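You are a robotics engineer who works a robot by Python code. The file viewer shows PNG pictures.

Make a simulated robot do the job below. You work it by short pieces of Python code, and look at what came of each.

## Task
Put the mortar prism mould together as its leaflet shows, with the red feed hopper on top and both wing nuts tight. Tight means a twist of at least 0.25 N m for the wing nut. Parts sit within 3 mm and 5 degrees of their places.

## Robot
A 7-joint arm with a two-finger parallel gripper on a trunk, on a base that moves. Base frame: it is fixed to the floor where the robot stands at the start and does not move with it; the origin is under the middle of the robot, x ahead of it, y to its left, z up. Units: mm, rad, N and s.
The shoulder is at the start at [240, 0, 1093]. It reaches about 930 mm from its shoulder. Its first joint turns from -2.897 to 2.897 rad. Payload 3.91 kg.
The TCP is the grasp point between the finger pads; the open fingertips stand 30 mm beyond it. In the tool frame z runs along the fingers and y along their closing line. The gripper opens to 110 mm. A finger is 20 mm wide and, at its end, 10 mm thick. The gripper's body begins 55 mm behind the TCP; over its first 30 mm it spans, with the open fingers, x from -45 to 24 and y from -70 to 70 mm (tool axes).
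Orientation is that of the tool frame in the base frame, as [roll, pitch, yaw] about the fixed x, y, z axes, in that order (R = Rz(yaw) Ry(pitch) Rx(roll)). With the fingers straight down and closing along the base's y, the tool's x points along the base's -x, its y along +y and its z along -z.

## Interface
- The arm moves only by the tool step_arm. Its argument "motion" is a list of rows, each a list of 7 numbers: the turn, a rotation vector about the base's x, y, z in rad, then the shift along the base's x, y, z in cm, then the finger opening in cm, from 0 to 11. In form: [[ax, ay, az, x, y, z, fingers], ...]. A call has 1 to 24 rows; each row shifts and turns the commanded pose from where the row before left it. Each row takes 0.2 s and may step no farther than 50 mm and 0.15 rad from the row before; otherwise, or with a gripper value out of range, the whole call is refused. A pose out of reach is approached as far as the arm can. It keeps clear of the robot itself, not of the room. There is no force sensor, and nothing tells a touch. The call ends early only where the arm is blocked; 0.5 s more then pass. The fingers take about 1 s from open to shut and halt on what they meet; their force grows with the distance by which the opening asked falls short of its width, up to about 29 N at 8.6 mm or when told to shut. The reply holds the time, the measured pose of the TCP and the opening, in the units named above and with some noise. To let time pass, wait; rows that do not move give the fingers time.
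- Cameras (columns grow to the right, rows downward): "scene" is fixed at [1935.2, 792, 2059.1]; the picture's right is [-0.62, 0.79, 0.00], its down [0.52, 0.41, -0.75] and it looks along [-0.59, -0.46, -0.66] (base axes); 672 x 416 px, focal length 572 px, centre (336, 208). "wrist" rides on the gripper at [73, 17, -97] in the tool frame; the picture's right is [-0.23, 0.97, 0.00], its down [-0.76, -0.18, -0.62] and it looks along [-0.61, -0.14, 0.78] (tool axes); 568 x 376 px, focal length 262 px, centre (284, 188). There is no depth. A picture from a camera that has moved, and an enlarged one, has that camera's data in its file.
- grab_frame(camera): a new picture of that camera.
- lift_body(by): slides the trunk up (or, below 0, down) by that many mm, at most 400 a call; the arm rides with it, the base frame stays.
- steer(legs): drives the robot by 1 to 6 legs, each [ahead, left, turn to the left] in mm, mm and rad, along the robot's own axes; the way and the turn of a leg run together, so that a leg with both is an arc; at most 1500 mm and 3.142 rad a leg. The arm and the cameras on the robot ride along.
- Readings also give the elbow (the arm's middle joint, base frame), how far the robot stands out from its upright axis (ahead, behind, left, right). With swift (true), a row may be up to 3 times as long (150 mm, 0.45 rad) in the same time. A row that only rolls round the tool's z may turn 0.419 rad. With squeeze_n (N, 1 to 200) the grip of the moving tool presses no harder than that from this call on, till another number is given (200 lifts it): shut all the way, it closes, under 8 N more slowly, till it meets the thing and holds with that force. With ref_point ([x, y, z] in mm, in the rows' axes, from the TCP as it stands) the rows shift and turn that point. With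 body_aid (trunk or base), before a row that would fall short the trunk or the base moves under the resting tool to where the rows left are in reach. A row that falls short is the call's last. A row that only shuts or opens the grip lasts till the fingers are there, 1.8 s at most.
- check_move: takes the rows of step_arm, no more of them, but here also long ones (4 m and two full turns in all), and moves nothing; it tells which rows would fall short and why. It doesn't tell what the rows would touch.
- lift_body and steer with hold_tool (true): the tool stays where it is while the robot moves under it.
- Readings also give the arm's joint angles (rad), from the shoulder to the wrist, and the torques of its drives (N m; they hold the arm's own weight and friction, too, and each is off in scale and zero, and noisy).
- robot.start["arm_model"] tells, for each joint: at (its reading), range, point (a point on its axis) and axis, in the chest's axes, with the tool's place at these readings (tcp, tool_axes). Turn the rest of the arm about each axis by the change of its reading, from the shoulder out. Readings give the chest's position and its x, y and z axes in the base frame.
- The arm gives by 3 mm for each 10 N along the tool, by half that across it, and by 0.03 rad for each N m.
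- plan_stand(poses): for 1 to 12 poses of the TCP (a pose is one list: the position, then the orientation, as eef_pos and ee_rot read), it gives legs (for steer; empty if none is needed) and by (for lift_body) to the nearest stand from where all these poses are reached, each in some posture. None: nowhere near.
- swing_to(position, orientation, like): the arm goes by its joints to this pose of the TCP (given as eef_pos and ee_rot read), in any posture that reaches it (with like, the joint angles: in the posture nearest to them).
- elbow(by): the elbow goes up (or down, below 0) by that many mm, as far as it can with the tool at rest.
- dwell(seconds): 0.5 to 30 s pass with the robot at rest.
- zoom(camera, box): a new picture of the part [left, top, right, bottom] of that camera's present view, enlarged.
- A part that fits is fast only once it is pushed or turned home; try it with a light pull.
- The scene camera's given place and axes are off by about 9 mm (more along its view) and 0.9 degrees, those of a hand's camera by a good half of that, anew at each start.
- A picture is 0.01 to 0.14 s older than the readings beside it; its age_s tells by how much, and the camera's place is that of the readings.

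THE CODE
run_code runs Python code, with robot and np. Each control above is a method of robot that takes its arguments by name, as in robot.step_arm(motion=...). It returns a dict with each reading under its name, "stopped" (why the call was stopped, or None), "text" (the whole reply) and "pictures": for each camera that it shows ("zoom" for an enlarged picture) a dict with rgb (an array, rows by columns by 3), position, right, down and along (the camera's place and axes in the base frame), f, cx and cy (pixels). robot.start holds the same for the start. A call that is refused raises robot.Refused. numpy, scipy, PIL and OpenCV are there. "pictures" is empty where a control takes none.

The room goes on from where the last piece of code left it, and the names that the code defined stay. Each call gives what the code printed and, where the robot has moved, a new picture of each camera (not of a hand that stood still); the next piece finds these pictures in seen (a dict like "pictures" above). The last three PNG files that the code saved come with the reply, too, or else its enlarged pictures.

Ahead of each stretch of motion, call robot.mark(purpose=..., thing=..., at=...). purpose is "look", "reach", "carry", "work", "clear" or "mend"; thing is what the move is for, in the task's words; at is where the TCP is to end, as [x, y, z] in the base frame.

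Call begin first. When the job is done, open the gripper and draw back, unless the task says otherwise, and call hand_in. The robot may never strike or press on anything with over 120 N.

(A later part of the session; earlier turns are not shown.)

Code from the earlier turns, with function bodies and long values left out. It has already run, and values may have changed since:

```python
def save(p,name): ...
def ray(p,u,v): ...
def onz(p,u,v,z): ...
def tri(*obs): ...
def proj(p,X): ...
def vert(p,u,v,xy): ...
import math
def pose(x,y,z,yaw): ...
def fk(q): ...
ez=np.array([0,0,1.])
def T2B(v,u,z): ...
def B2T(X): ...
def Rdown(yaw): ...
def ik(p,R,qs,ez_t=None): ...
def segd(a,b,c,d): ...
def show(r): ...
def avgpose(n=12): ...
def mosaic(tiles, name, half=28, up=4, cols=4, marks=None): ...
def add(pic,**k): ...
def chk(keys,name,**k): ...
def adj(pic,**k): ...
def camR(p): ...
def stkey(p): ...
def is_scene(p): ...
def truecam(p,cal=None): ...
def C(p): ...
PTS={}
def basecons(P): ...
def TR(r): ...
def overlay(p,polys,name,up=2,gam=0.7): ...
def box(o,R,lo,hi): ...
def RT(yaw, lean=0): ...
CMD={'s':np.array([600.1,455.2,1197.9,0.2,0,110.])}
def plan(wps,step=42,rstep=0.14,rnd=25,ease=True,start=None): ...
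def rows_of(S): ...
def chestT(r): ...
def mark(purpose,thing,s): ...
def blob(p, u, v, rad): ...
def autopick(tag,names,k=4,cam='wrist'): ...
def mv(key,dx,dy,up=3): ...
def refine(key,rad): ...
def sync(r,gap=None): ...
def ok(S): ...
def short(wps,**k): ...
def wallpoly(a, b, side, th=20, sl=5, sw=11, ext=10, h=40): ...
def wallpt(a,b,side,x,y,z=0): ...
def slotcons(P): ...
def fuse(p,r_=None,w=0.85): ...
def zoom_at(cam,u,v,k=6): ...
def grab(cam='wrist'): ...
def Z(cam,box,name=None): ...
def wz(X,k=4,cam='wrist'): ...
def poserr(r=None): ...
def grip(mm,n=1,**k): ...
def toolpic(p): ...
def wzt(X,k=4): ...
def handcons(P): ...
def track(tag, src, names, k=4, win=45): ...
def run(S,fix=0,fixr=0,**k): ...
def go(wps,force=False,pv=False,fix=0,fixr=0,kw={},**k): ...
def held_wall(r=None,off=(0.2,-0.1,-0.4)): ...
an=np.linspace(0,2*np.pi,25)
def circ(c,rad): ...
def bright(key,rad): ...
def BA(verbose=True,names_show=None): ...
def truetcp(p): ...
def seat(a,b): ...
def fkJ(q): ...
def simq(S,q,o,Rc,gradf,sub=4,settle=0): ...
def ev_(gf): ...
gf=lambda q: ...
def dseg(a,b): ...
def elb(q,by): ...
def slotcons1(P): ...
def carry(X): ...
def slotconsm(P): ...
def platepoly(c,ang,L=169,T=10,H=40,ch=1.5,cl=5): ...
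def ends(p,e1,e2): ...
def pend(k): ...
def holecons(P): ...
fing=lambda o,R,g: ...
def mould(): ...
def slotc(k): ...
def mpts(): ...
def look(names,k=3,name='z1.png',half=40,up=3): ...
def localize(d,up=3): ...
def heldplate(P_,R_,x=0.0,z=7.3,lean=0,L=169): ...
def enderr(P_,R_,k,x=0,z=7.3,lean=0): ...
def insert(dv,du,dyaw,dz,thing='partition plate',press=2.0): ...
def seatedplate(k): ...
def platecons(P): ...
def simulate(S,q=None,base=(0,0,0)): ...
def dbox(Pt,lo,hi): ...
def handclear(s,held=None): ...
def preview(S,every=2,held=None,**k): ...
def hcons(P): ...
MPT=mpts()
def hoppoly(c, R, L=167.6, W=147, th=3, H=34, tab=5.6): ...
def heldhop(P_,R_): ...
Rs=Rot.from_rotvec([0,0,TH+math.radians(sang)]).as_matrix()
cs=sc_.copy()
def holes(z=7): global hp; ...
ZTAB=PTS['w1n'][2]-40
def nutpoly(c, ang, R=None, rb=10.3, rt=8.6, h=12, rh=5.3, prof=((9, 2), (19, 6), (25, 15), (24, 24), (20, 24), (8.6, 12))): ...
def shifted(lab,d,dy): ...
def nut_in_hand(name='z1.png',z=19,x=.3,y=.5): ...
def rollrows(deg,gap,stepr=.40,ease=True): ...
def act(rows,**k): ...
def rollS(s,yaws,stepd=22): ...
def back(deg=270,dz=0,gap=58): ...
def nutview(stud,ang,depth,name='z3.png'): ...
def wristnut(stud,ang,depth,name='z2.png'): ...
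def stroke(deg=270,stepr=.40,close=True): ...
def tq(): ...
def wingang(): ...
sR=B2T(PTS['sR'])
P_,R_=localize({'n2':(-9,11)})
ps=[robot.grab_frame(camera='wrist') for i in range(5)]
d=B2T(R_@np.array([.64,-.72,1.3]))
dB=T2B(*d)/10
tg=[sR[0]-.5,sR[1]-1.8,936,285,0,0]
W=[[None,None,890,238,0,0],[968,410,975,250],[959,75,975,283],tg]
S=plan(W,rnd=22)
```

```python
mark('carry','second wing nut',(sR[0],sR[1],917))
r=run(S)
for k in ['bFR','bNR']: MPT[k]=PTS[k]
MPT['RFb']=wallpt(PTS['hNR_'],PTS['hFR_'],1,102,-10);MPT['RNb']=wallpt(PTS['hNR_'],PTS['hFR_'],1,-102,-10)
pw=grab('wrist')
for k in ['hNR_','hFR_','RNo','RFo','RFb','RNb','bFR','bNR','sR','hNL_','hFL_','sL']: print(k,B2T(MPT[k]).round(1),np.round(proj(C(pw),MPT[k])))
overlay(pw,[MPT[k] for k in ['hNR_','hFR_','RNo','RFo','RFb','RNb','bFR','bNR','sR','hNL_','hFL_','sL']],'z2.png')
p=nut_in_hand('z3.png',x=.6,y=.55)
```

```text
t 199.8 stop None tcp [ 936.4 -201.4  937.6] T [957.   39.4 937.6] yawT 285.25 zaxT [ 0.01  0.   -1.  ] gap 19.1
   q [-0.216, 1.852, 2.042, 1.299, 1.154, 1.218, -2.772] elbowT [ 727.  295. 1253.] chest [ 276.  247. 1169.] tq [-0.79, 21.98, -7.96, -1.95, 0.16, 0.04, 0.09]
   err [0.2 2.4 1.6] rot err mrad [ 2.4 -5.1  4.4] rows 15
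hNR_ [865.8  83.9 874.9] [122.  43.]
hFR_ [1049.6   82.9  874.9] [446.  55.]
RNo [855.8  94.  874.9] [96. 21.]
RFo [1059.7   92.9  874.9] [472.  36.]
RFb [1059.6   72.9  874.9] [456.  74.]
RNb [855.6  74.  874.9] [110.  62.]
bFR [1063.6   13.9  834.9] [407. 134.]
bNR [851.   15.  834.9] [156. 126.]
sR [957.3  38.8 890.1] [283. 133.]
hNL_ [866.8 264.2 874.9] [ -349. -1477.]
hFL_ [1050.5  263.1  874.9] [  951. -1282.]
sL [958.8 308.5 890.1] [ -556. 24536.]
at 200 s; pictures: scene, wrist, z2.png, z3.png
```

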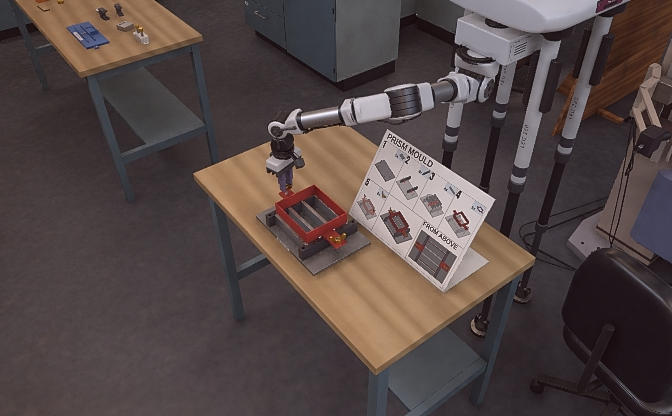

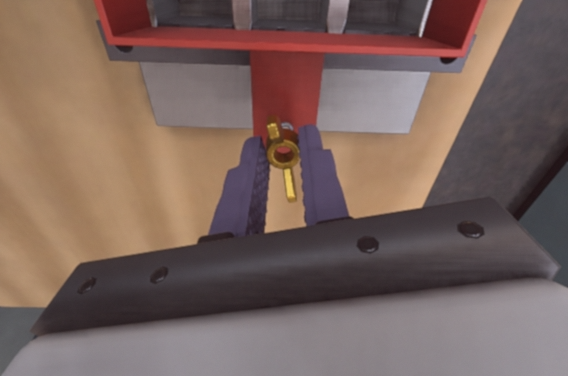

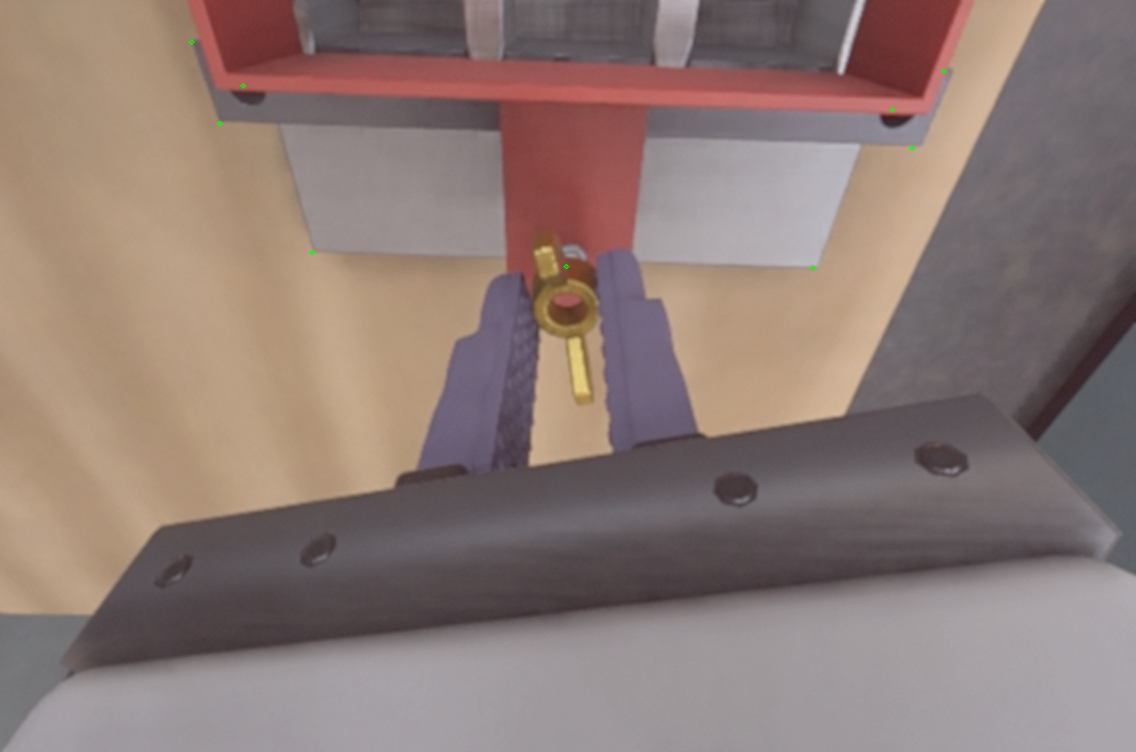

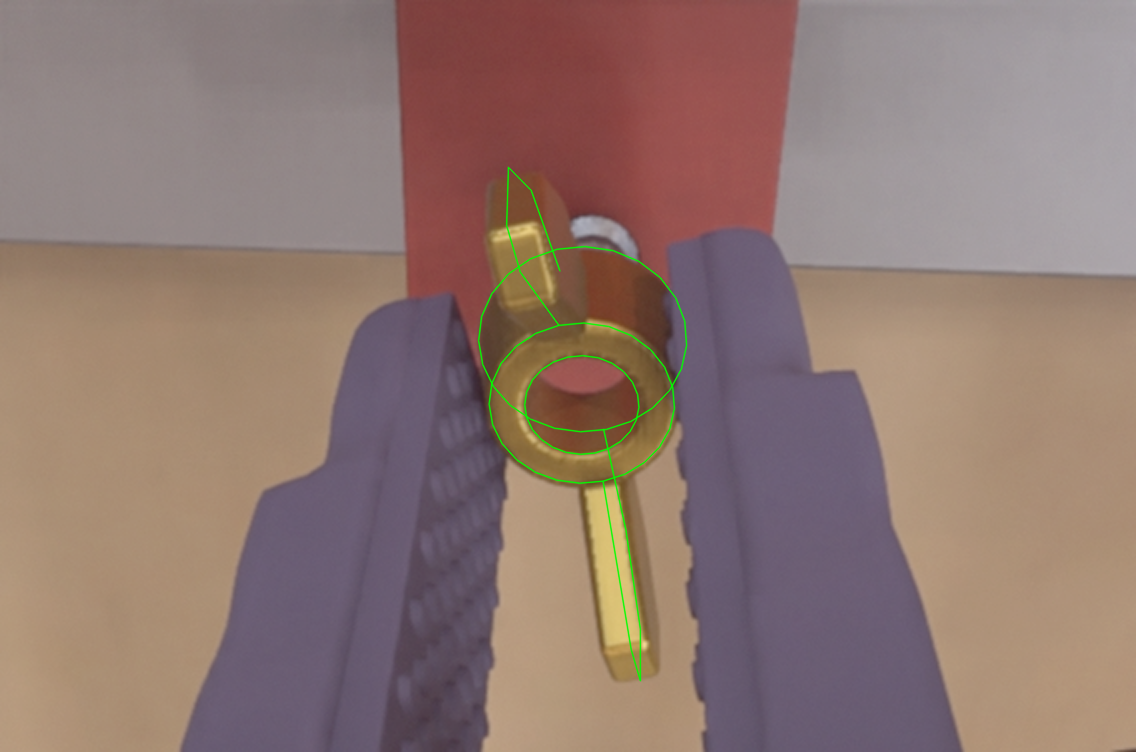

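```python
look(['RNb','RFb','bNR','bFR','RNo','RFo','hNR_','hFR_'],k=3)
p=wz(PTS['sR']+10*ez,6,'scene');u,v=proj(C(p),PTS['sR']+10*ez);q=dict(p);u0,v0=int(u)-80,int(v)-70
q['rgb']=np.asarray(p['rgb'])[v0:v0+130,u0:u0+160];q['cx']=p['cx']-u0;q['cy']=p['cy']-v0
cir=lambda c,r_:np.array([c+[r_*math.cos(t),r_*math.sin(t),0] for t in an])
overlay(q,[cir(PTS['sR'],5),cir(PTS['sR']-9.3*ez,7)],'z2.png',up=6)
```

```text
at 200 s; pictures: z1.png, z2.png
```

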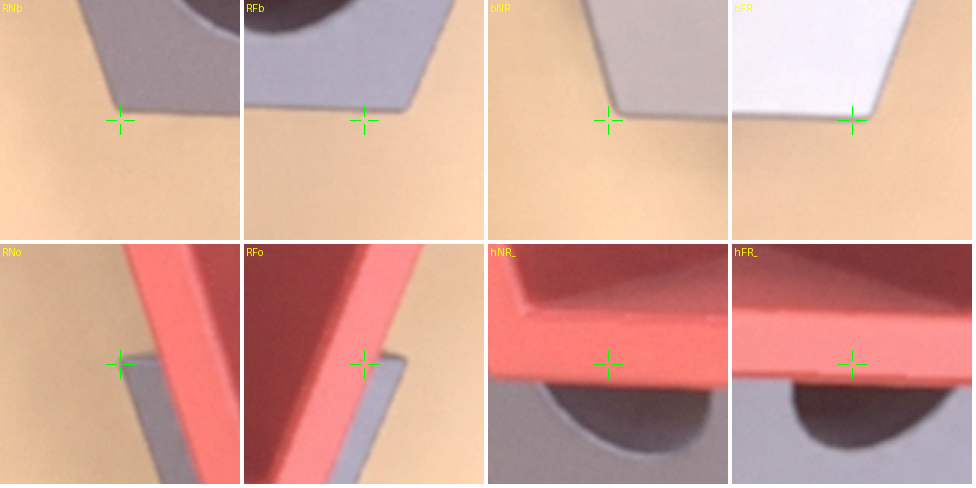

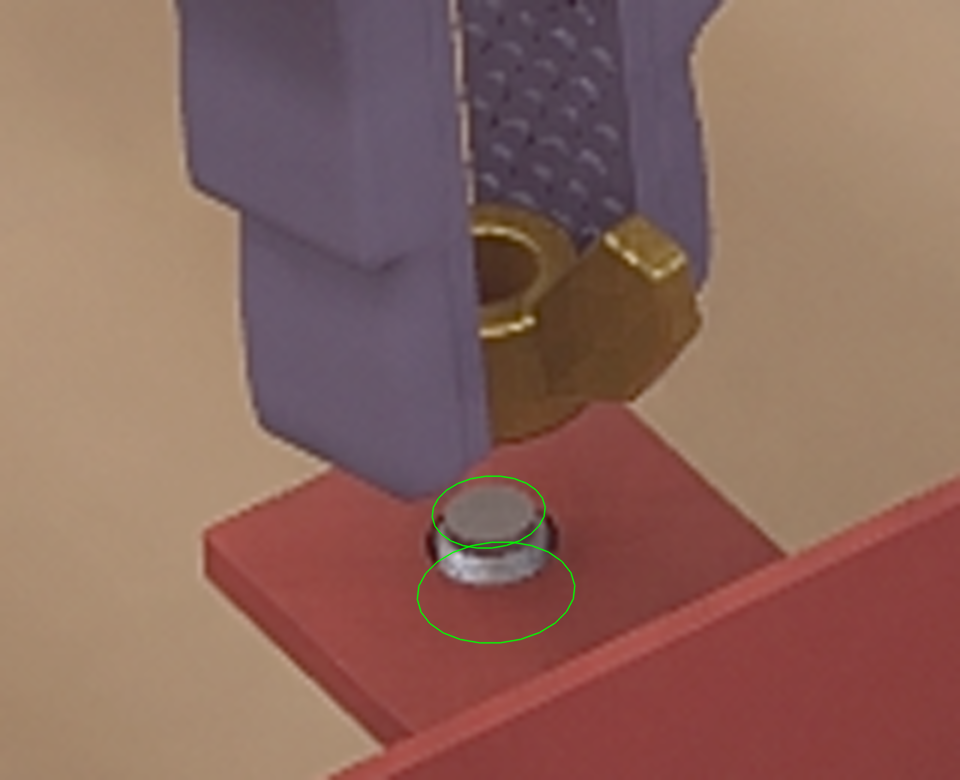

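```python
print(B2T(cs),B2T(Rs.T).round(4),ZTAB)
pA=wz(T2B(958,85,890),6,'scene');overlay(pA,hoppoly(cs,Rs),'z1.png',up=2)
pB=wz(T2B(975,260,880),6,'scene');overlay(pB,hoppoly(cs,Rs),'z2.png',up=2)
pC=wz(T2B(1020,150,880),6,'scene');overlay(pC,[],'z3.png',up=2)
```

```text
[958.06 173.63 880.51] [[ 0.01  1.    0.  ]
 [-1.    0.01  0.  ]
 [ 0.    0.    1.  ]] 820.1474362378591
at 200 s; pictures: z1.png, z2.png, z3.png
```

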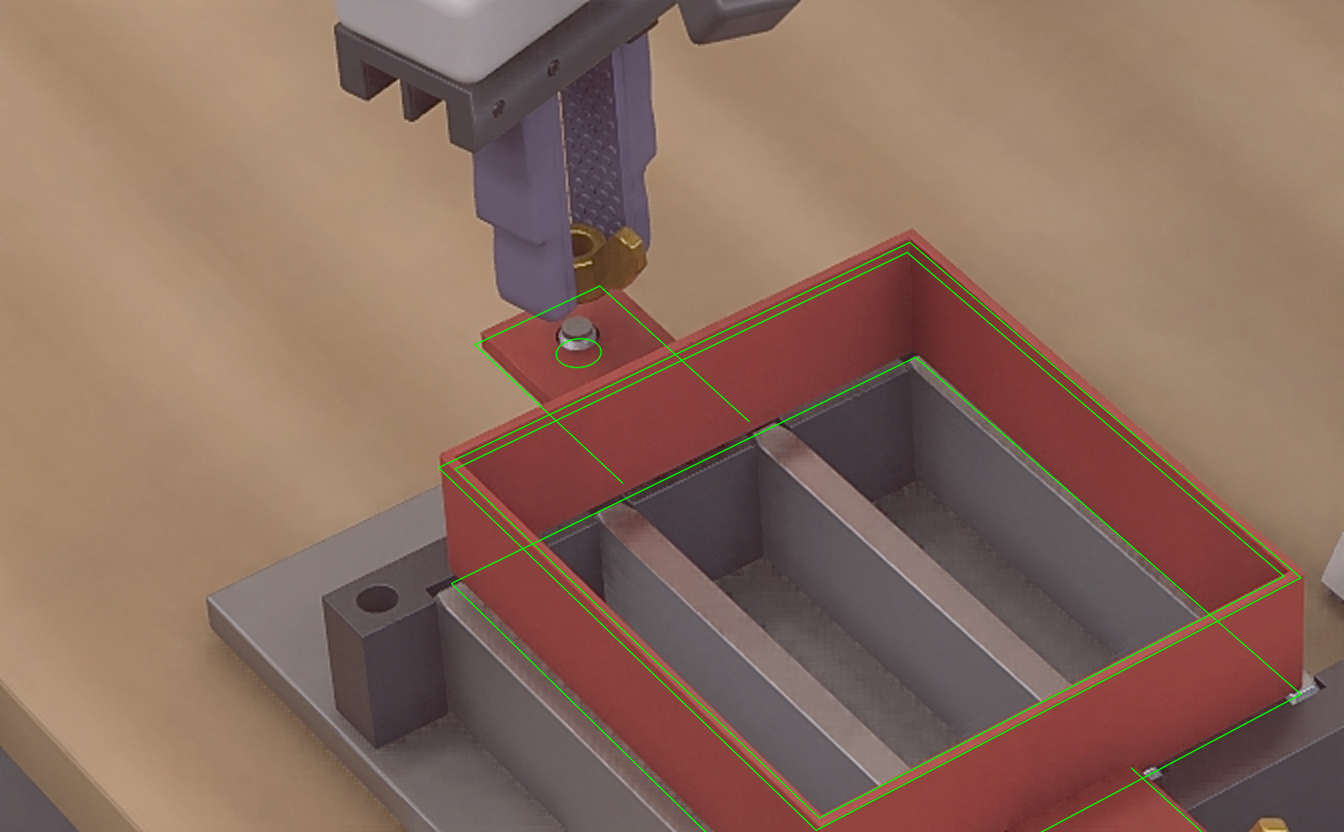

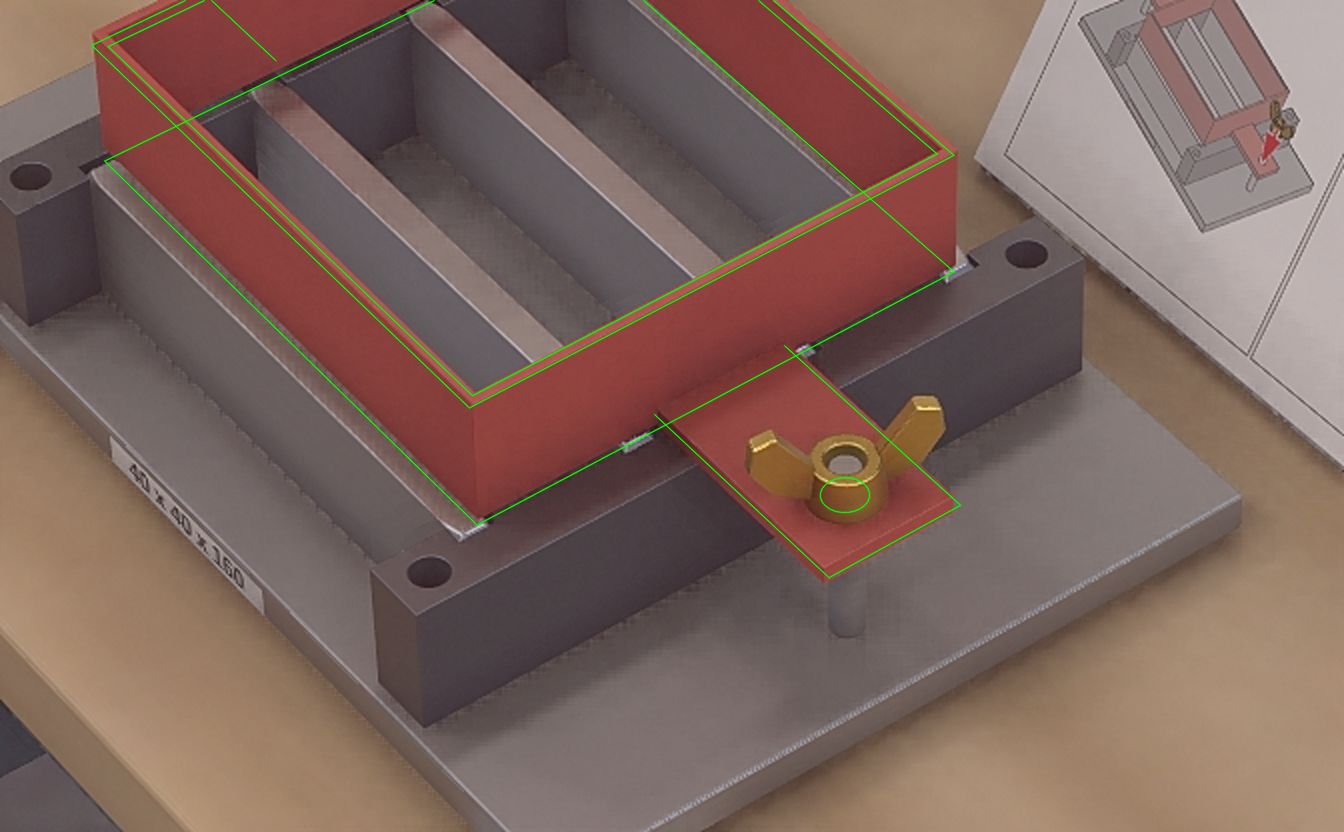

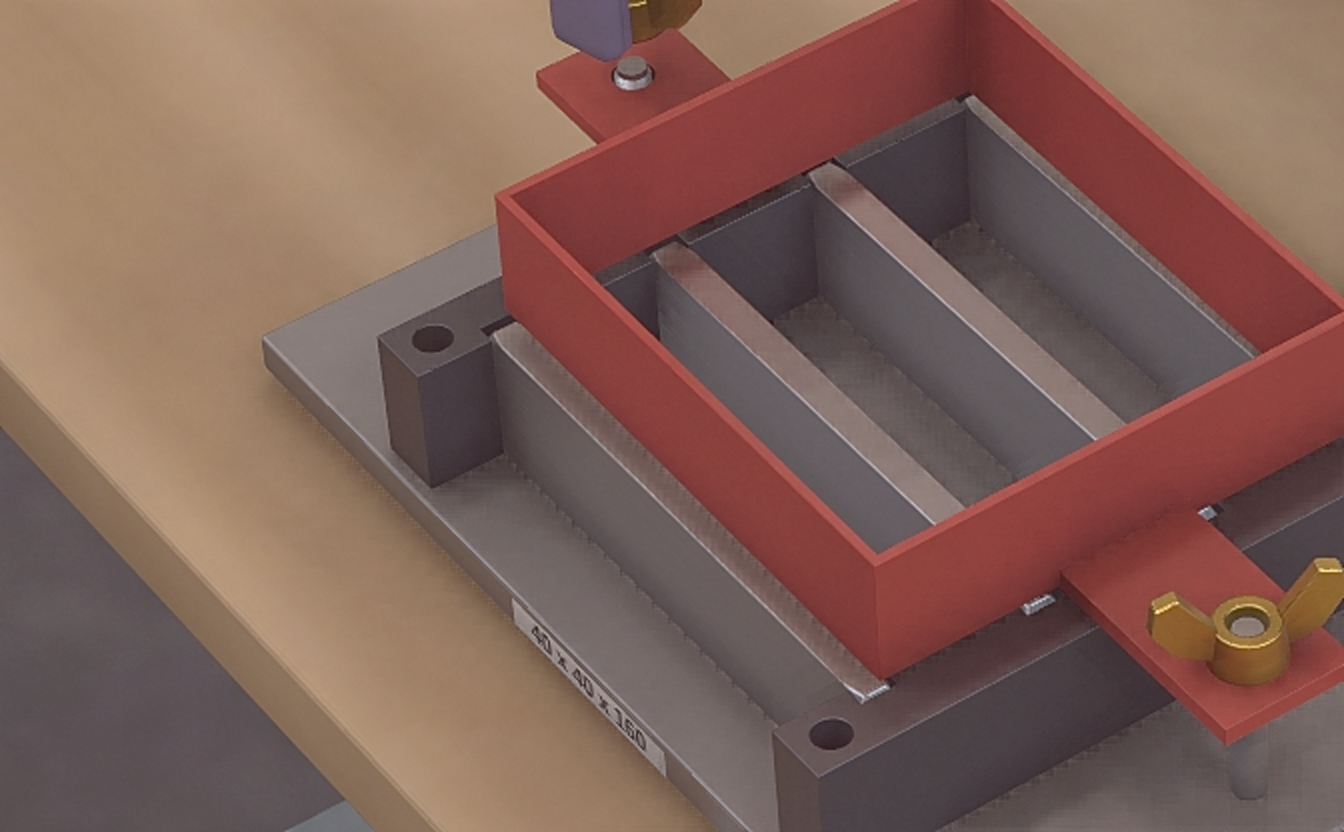

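```python
look(['RNb','RFb','bNR','bFR','RNo','RFo'],k=3)
P_,R_=localize({'RNb':(-4,-9),'RFb':(42,-8),'bNR':(10,-2),'bFR':(20,-1),'RNo':(1,-9),'RFo':(44,-6)})
e=B2T(P_+R_@(np.array([.5,.65,31]))-PTS['sR']);print(e)
pts=[MPT[k] for k in ['hNR_','hFR_','hNL_','hFL_','RNo','RFo','RFb','RNb','bFR','bNR','bFL','sR','LFb','LNb']]+[PTS['bNL']]
overlay(pC,pts,'z2.png',up=2);overlay(pB,pts,'z3.png',up=2)
```

```text
res [ 1.7  0.6 -1.2  0.7 -1.4  0.4  0.8  0.4 -0.1 -0.8 -0.3 -1.2 -1.4 -0.5 -2.4 -0.2  0.6 -0.1]
true tcp [955.76  38.47 935.88] off [-1.06  1.5  -0.12] rot [ 2.19 -4.29  4.58]
[-0.93  0.42 14.83]
at 200 s; pictures: z1.png, z2.png, z3.png
```

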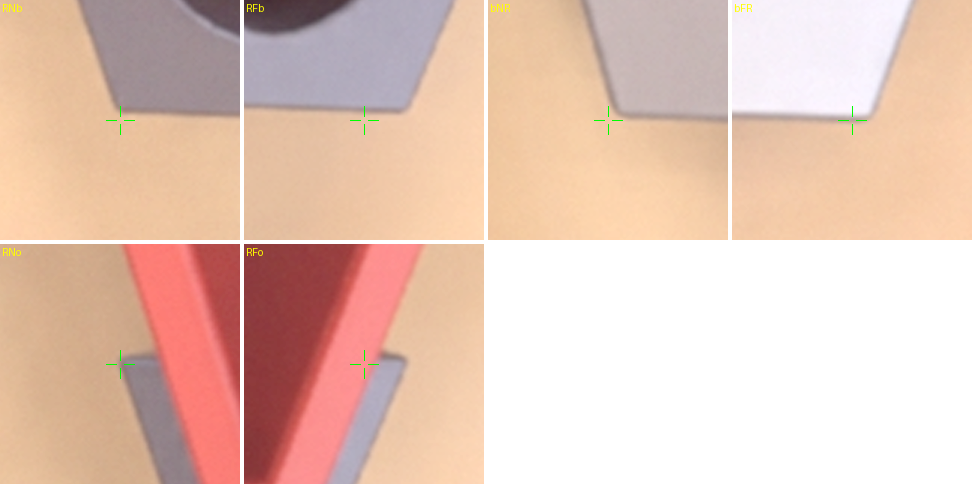

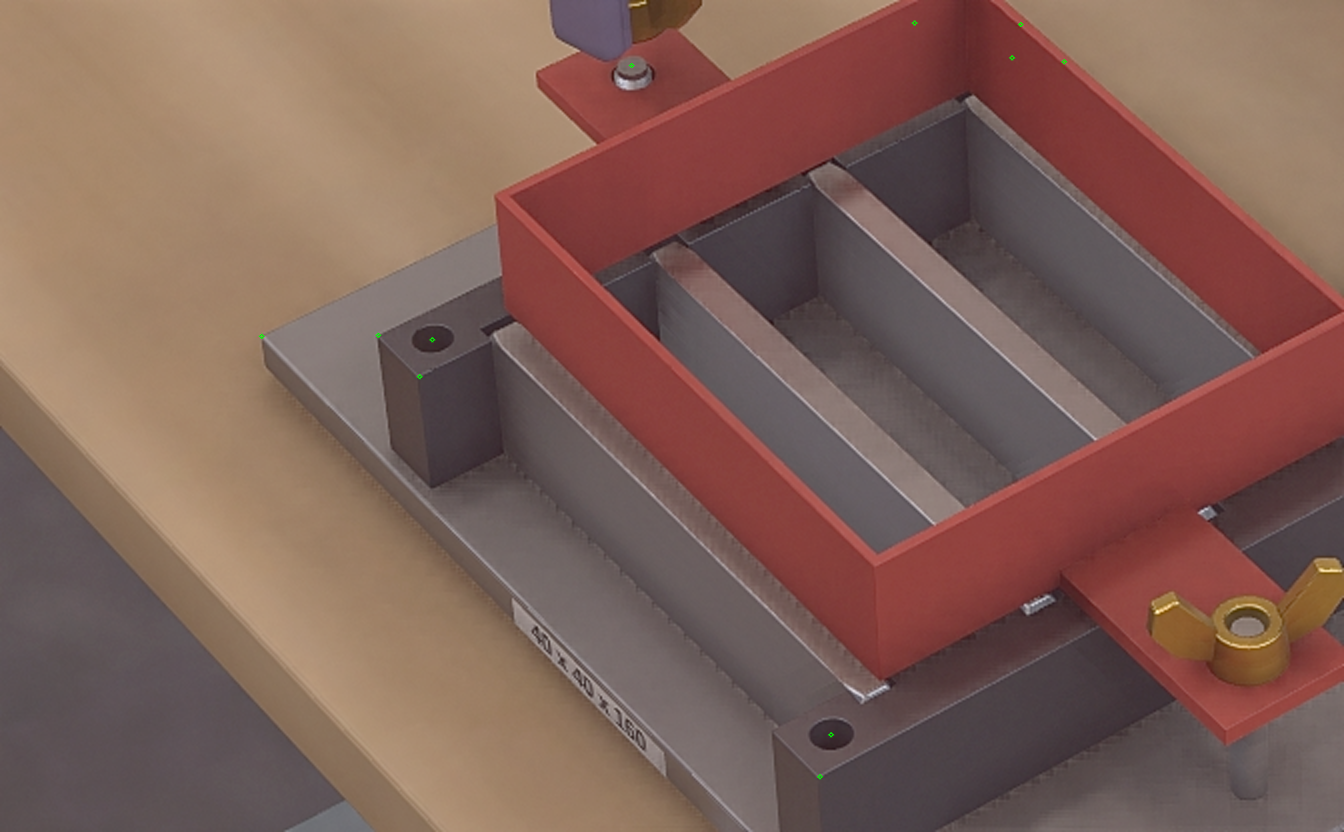

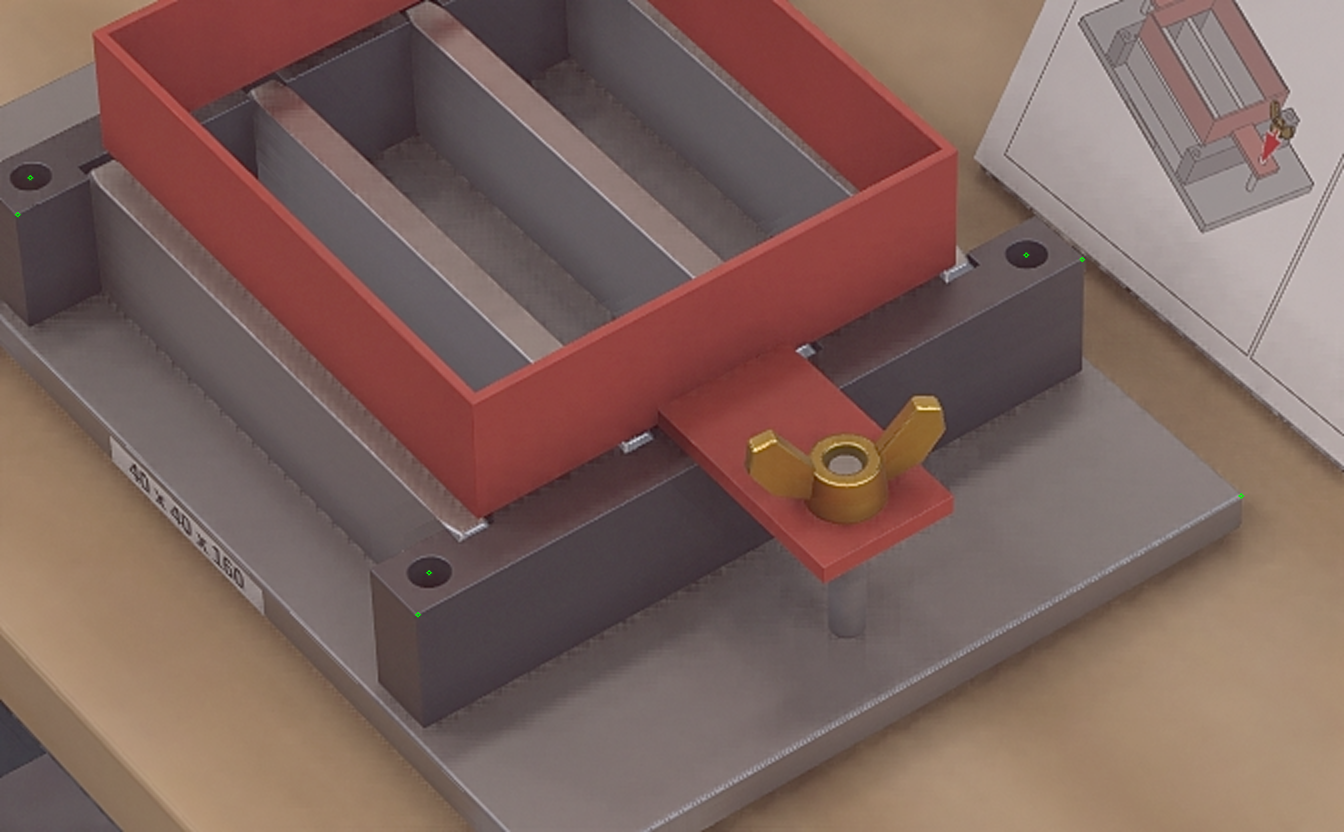

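```python
p=Z('wrist',[255,110,315,175]);overlay(p,[cir(PTS['sR'],5),cir(PTS['sR']-3.5*ez,6),cir(PTS['sR']-3.5*ez,5)],'z1.png')
p=wz(PTS['sR']+10*ez,6,'scene');u,v=proj(C(p),PTS['sR']+10*ez);q=dict(p);u0,v0=int(u)-80,int(v)-70
q['rgb']=np.asarray(p['rgb'])[v0:v0+130,u0:u0+160];q['cx']=p['cx']-u0;q['cy']=p['cy']-v0
overlay(q,[cir(PTS['sR'],5),cir(PTS['sR']-3.5*ez,6)]+nutpoly(P_+R_@np.array([.5,.65,19]),283),'z2.png',up=6)
```

```text
at 200 s; pictures: z1.png, z2.png
```

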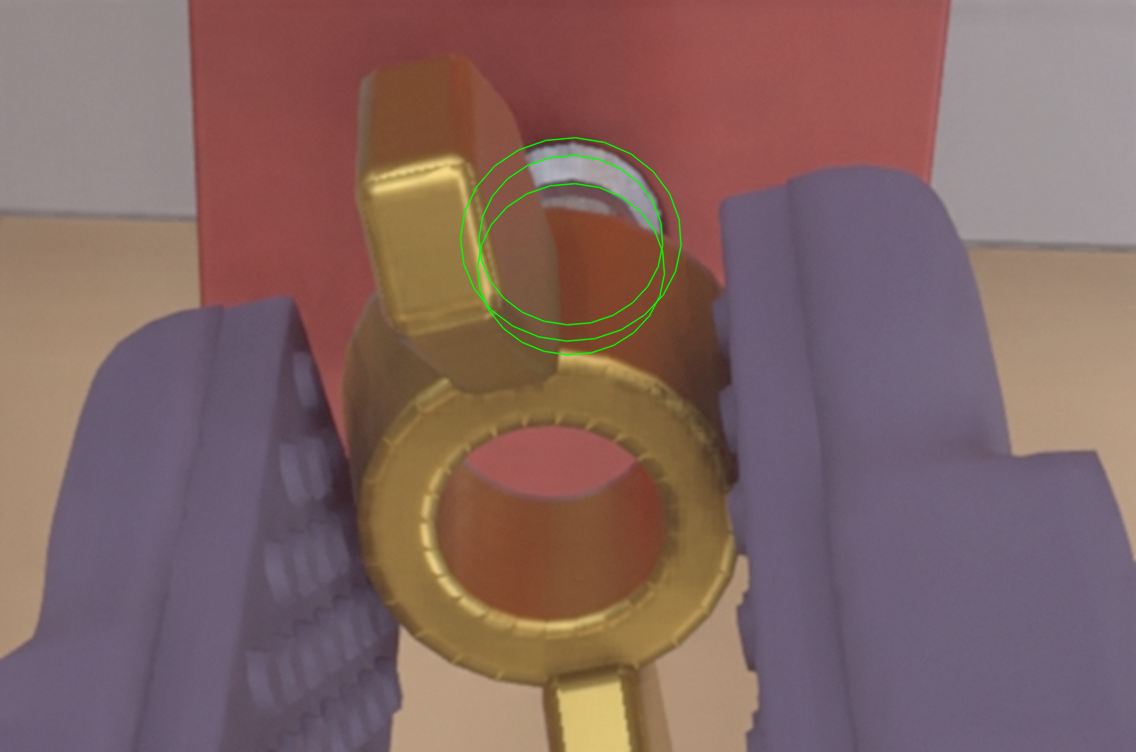

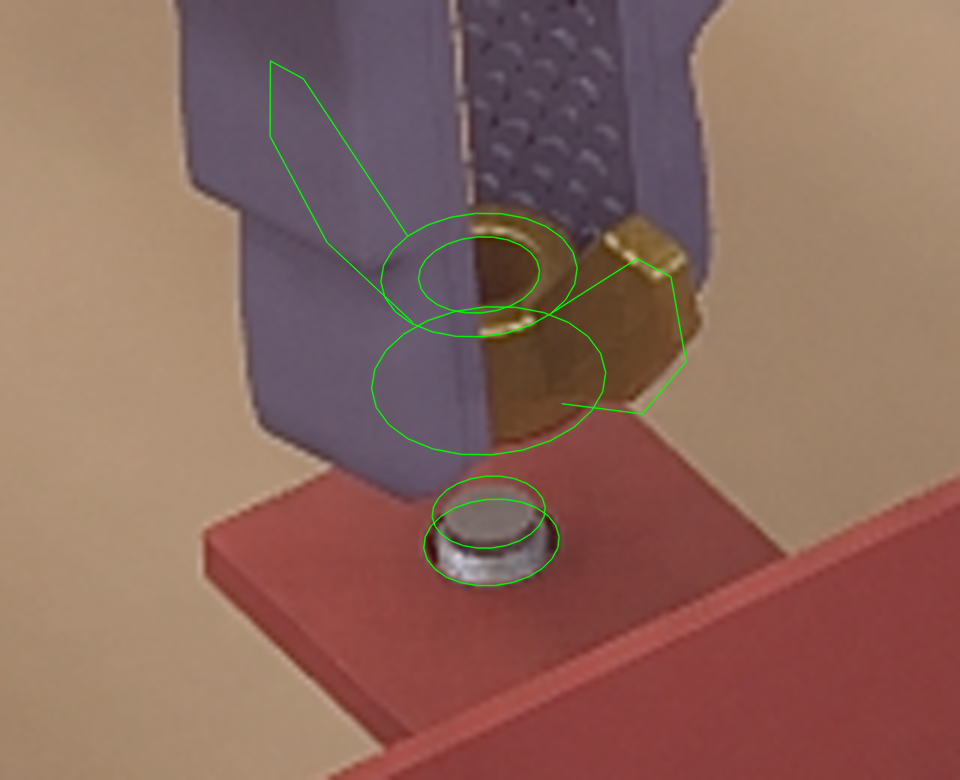

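```python
s=CMD['s'].copy();tg=[s[0]-e[0],s[1]-e[1],s[2]-e[2]+1.5,285,0,0]
r=go([tg],step=8,ease=False)
look(['RNb','RFb','bNR','bFR','RNo','RFo'],k=3)
```

```text
t 200.5 stop None tcp [ 935.9 -203.   922.9] T [956.9  37.7 922.9] yawT 285.25 zaxT [ 0.  0. -1.] gap 19.1
   q [-0.208, 1.831, 2.054, 1.288, 1.166, 1.203, -2.772] elbowT [ 726.  293. 1244.] chest [ 276.  247. 1169.] tq [-0.28, 21.46, -7.47, -2.45, 0.22, 0.05, 0.06]
   err [-0.8  1.2  0.2] rot err mrad [ 1.9 -3.2  4.4] rows 2
at 201 s; pictures: scene, wrist, z1.png
```

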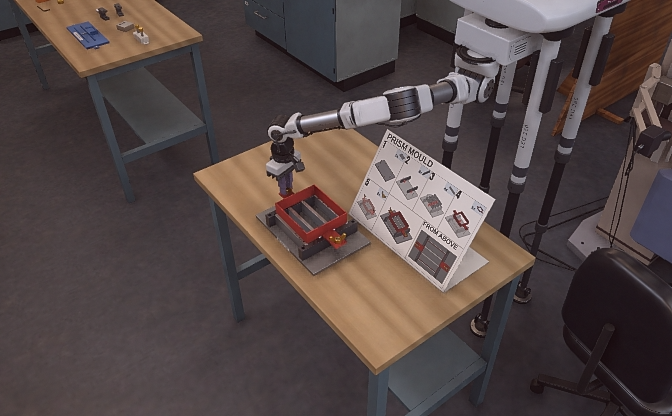

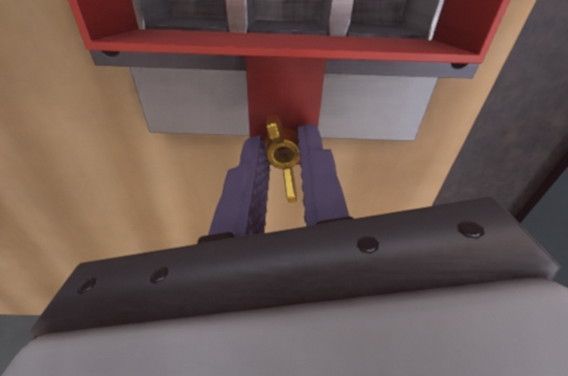

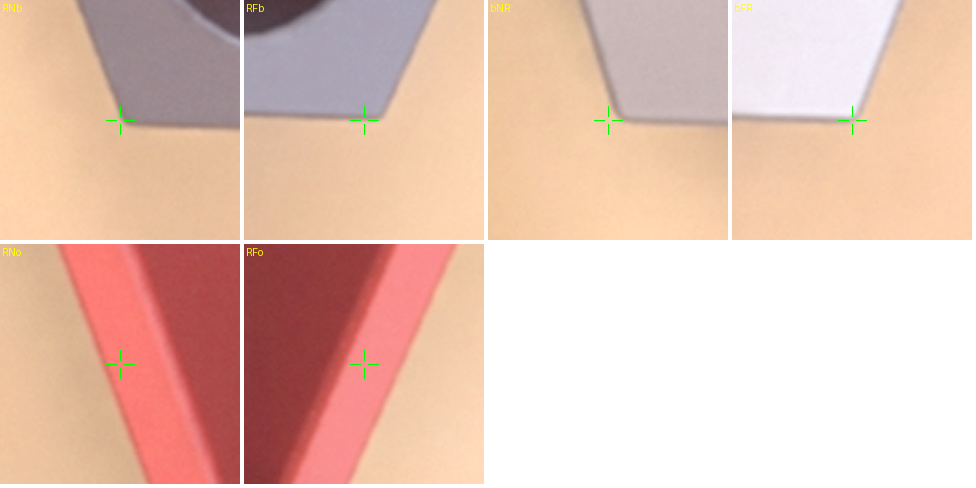

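```python
P_,R_=localize({'RNb':(3,5),'RFb':(18,0),'bNR':(12,2),'bFR':(5,2)})
e=B2T(P_+R_@(np.array([.5,.65,31]))-PTS['sR']);print(e)
def sview(polys,name='z2.png',X=None):
    X=PTS['sR']+5*ez if X is None else X
    p=wz(X,6,'scene');u,v=proj(C(p),X);q=dict(p);u0,v0=int(u)-80,int(v)-65
    q['rgb']=np.asarray(p['rgb'])[v0:v0+130,u0:u0+160];q['cx']=p['cx']-u0;q['cy']=p['cy']-v0
    overlay(q,polys,name,up=6);return q
q=sview([cir(PTS['sR']-3.5*ez,6)]+nutpoly(P_+R_@np.array([.5,.65,19]),283))
p=Z('wrist',[255,110,315,175]);overlay(p,[cir(PTS['sR'],5),cir(PTS['sR'],4)],'z1.png')
```

```text
res [ 1.  -0.5 -0.8  0.3 -1.8  0.2  1.3 -0.1 -0.6  0.2 -0.7 -0.1  0.2 -0.6]
true tcp [956.57  37.81 922.42] off [-1.18  1.26 -0.24] rot [ 1.61 -3.11  4.17]
[-0.16 -0.26  1.37]
at 201 s; pictures: z2.png, z1.png
```

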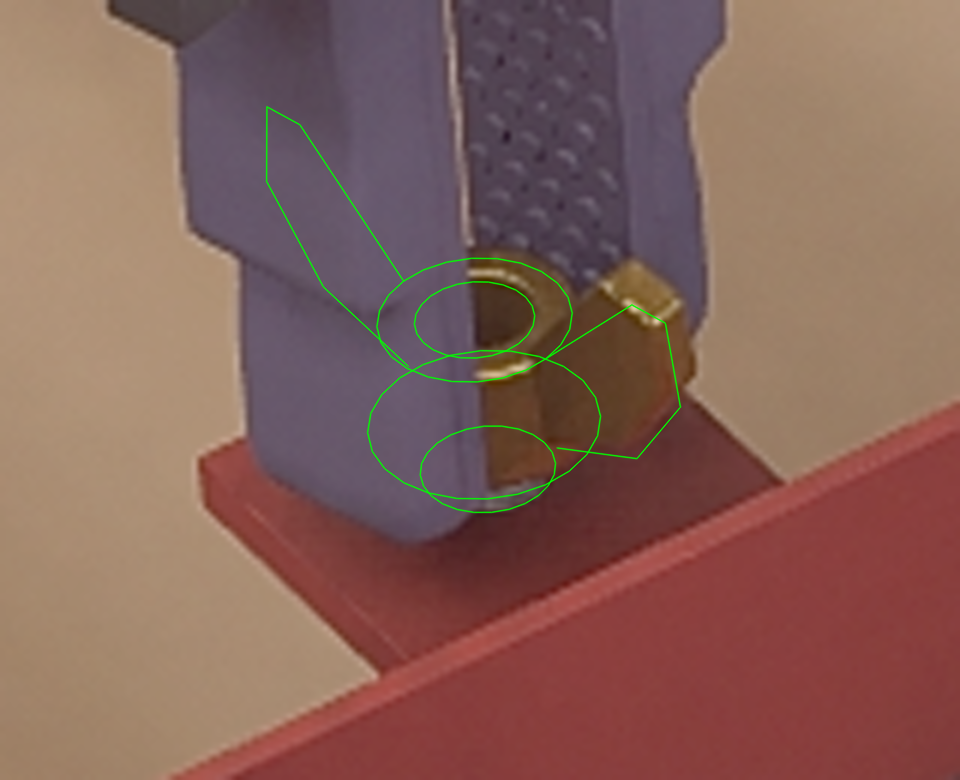

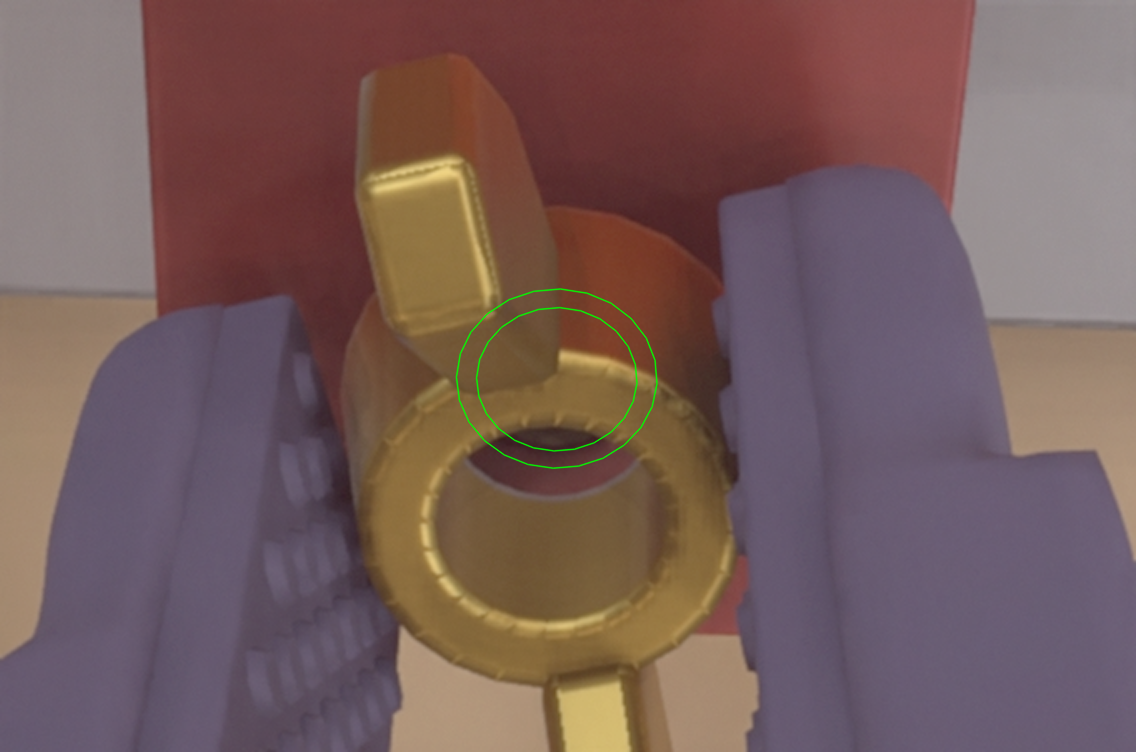

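```python
s=CMD['s'].copy();tg=[s[0]+.15,s[1]+.1,917.3,285,0,0]
r=go([tg],step=3,ease=False)
q=sview([cir(PTS['sR']-3.5*ez,6)]+nutpoly(PTS['sR']+10*ez,283))
p=Z('wrist',[255,110,315,175]);overlay(p,[cir(PTS['sR'],5),cir(PTS['sR'],4)],'z1.png')
look(['RNb','RFb','bNR','bFR'],k=3,name='z3.png')
```

```text
t 201.2 stop None tcp [ 937.1 -202.6  918.5] T [958.   38.4 918.5] yawT 285.14 zaxT [ 0.  0. -1.] gap 19.0
   q [-0.208, 1.824, 2.058, 1.286, 1.168, 1.197, -2.77] elbowT [ 728.  290. 1242.] chest [ 276.  247. 1169.] tq [0.03, 20.82, -6.79, -2.89, 0.5, -0.12, 0.01]
   err [0.1 1.8 1.2] rot err mrad [ 1.9 -3.2  2.4] rows 2
at 201 s; pictures: scene, wrist, z2.png, z1.png, z3.png
```

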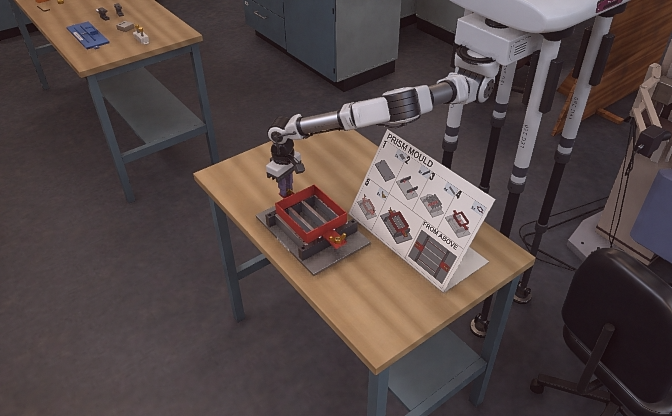

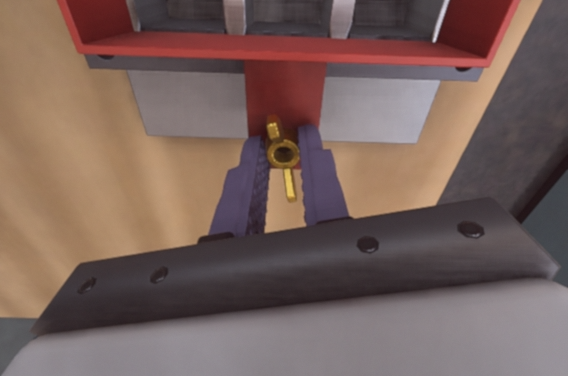

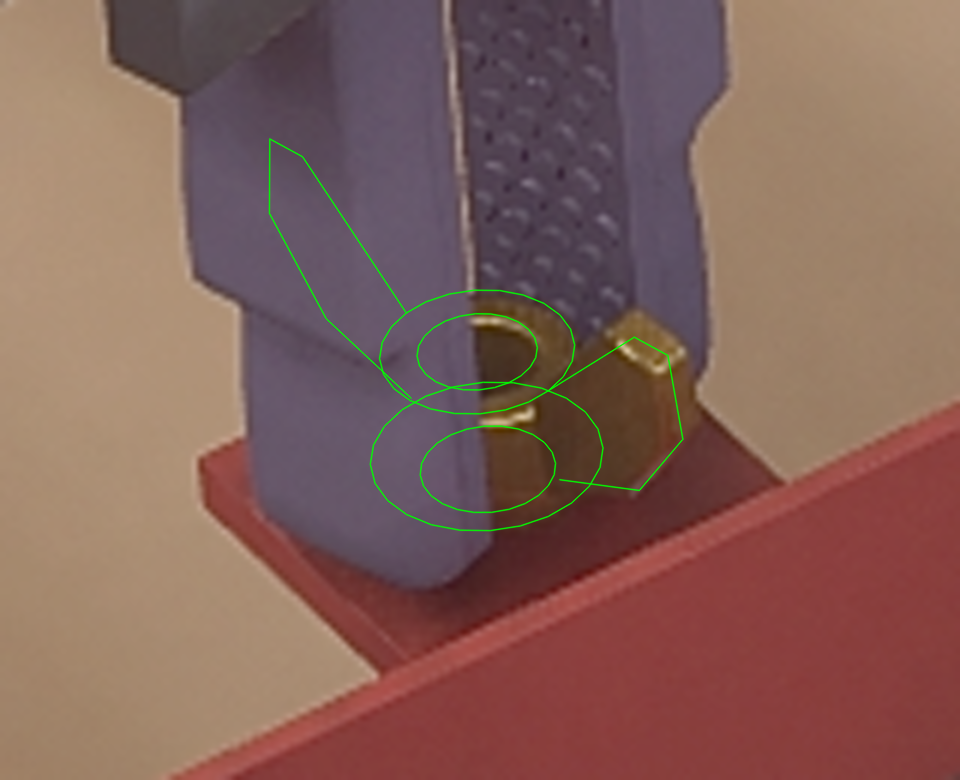

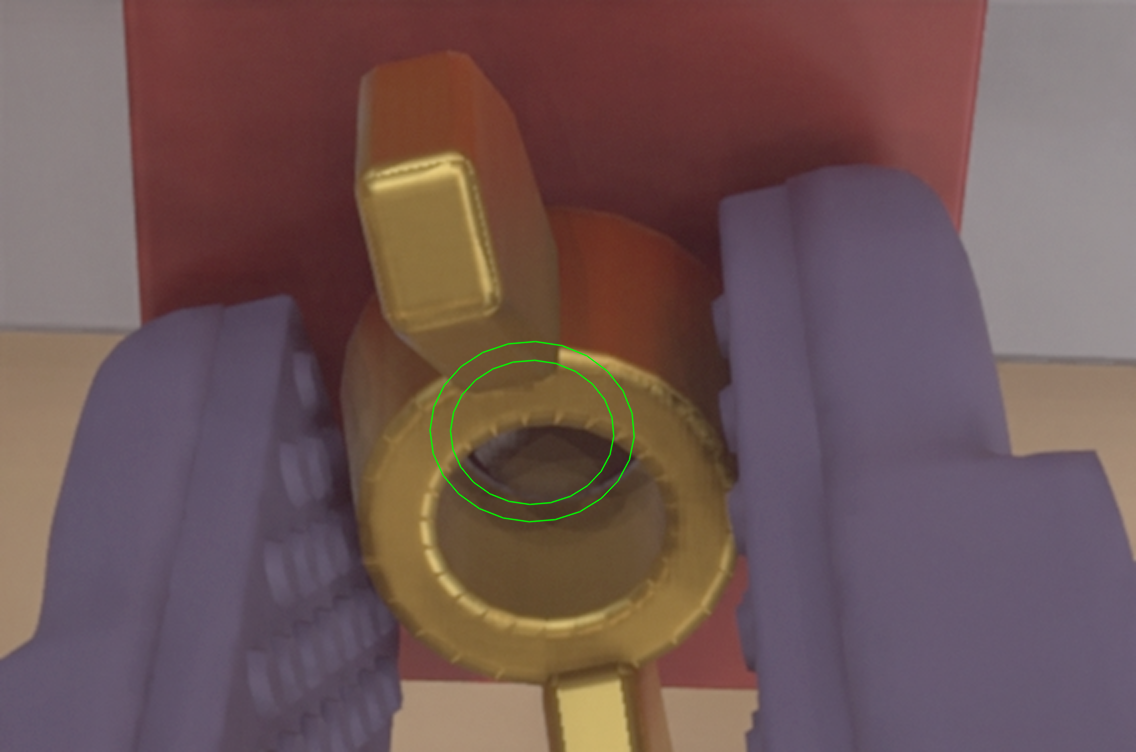

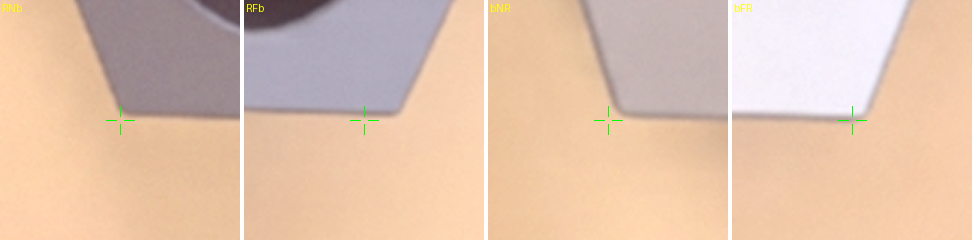

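```python
mark('work','second wing nut',CMD['s'])
r=act(rollrows(-170,0,.3));print(tq())
if tq()[0]<0.25:
    r=act(rollrows(-130,0,.3));print(tq())
print('wing',wingang()[0])
yw=CMD['s'][3]
q=sview([cir(PTS['sR']-3.5*ez,6)]+nutpoly(PTS['sR']+8*ez,yw-2)+hoppoly(cs,Rs))
p=nut_in_hand('z1.png',x=.5,y=.65)
```

```text
t 203.9 stop None tcp [ 937.9 -202.7  918.1] T [958.8  38.5 918.1] yawT 115.48 zaxT [-0.  0. -1.] gap 19.0
   q [-0.26, 1.684, 1.85, 1.278, 1.375, 1.344, 0.154] elbowT [ 734.  307. 1198.] chest [ 276.  247. 1169.] tq [-1.63, 21.43, -8.66, -2.11, 0.67, -0.26, 0.08]
   err [0.9 1.9 0.8] rot err mrad [1.1 2.3 8.5]
(0.08, np.float64(0.008465601839443851))
t 206.0 stop None tcp [ 938.1 -202.7  917.7] T [959.   38.6 917.7] yawT -14.76 zaxT [-0.01  0.   -1.  ] gap 19.0
   q [-0.274, 1.621, 1.765, 1.276, 1.459, 1.407, 2.419] elbowT [ 732.  311. 1178.] chest [ 276.  247. 1169.] tq [-2.26, 22.66, -8.92, -1.3, 0.76, 0.29, 0.07]
   err [1.1 1.9 0.4] rot err mrad [3.3 6.4 4.2]
(0.07, np.float64(0.004201141855068005))
wing -1.013321181825095
at 206 s; pictures: scene, wrist, z2.png, z1.png
```

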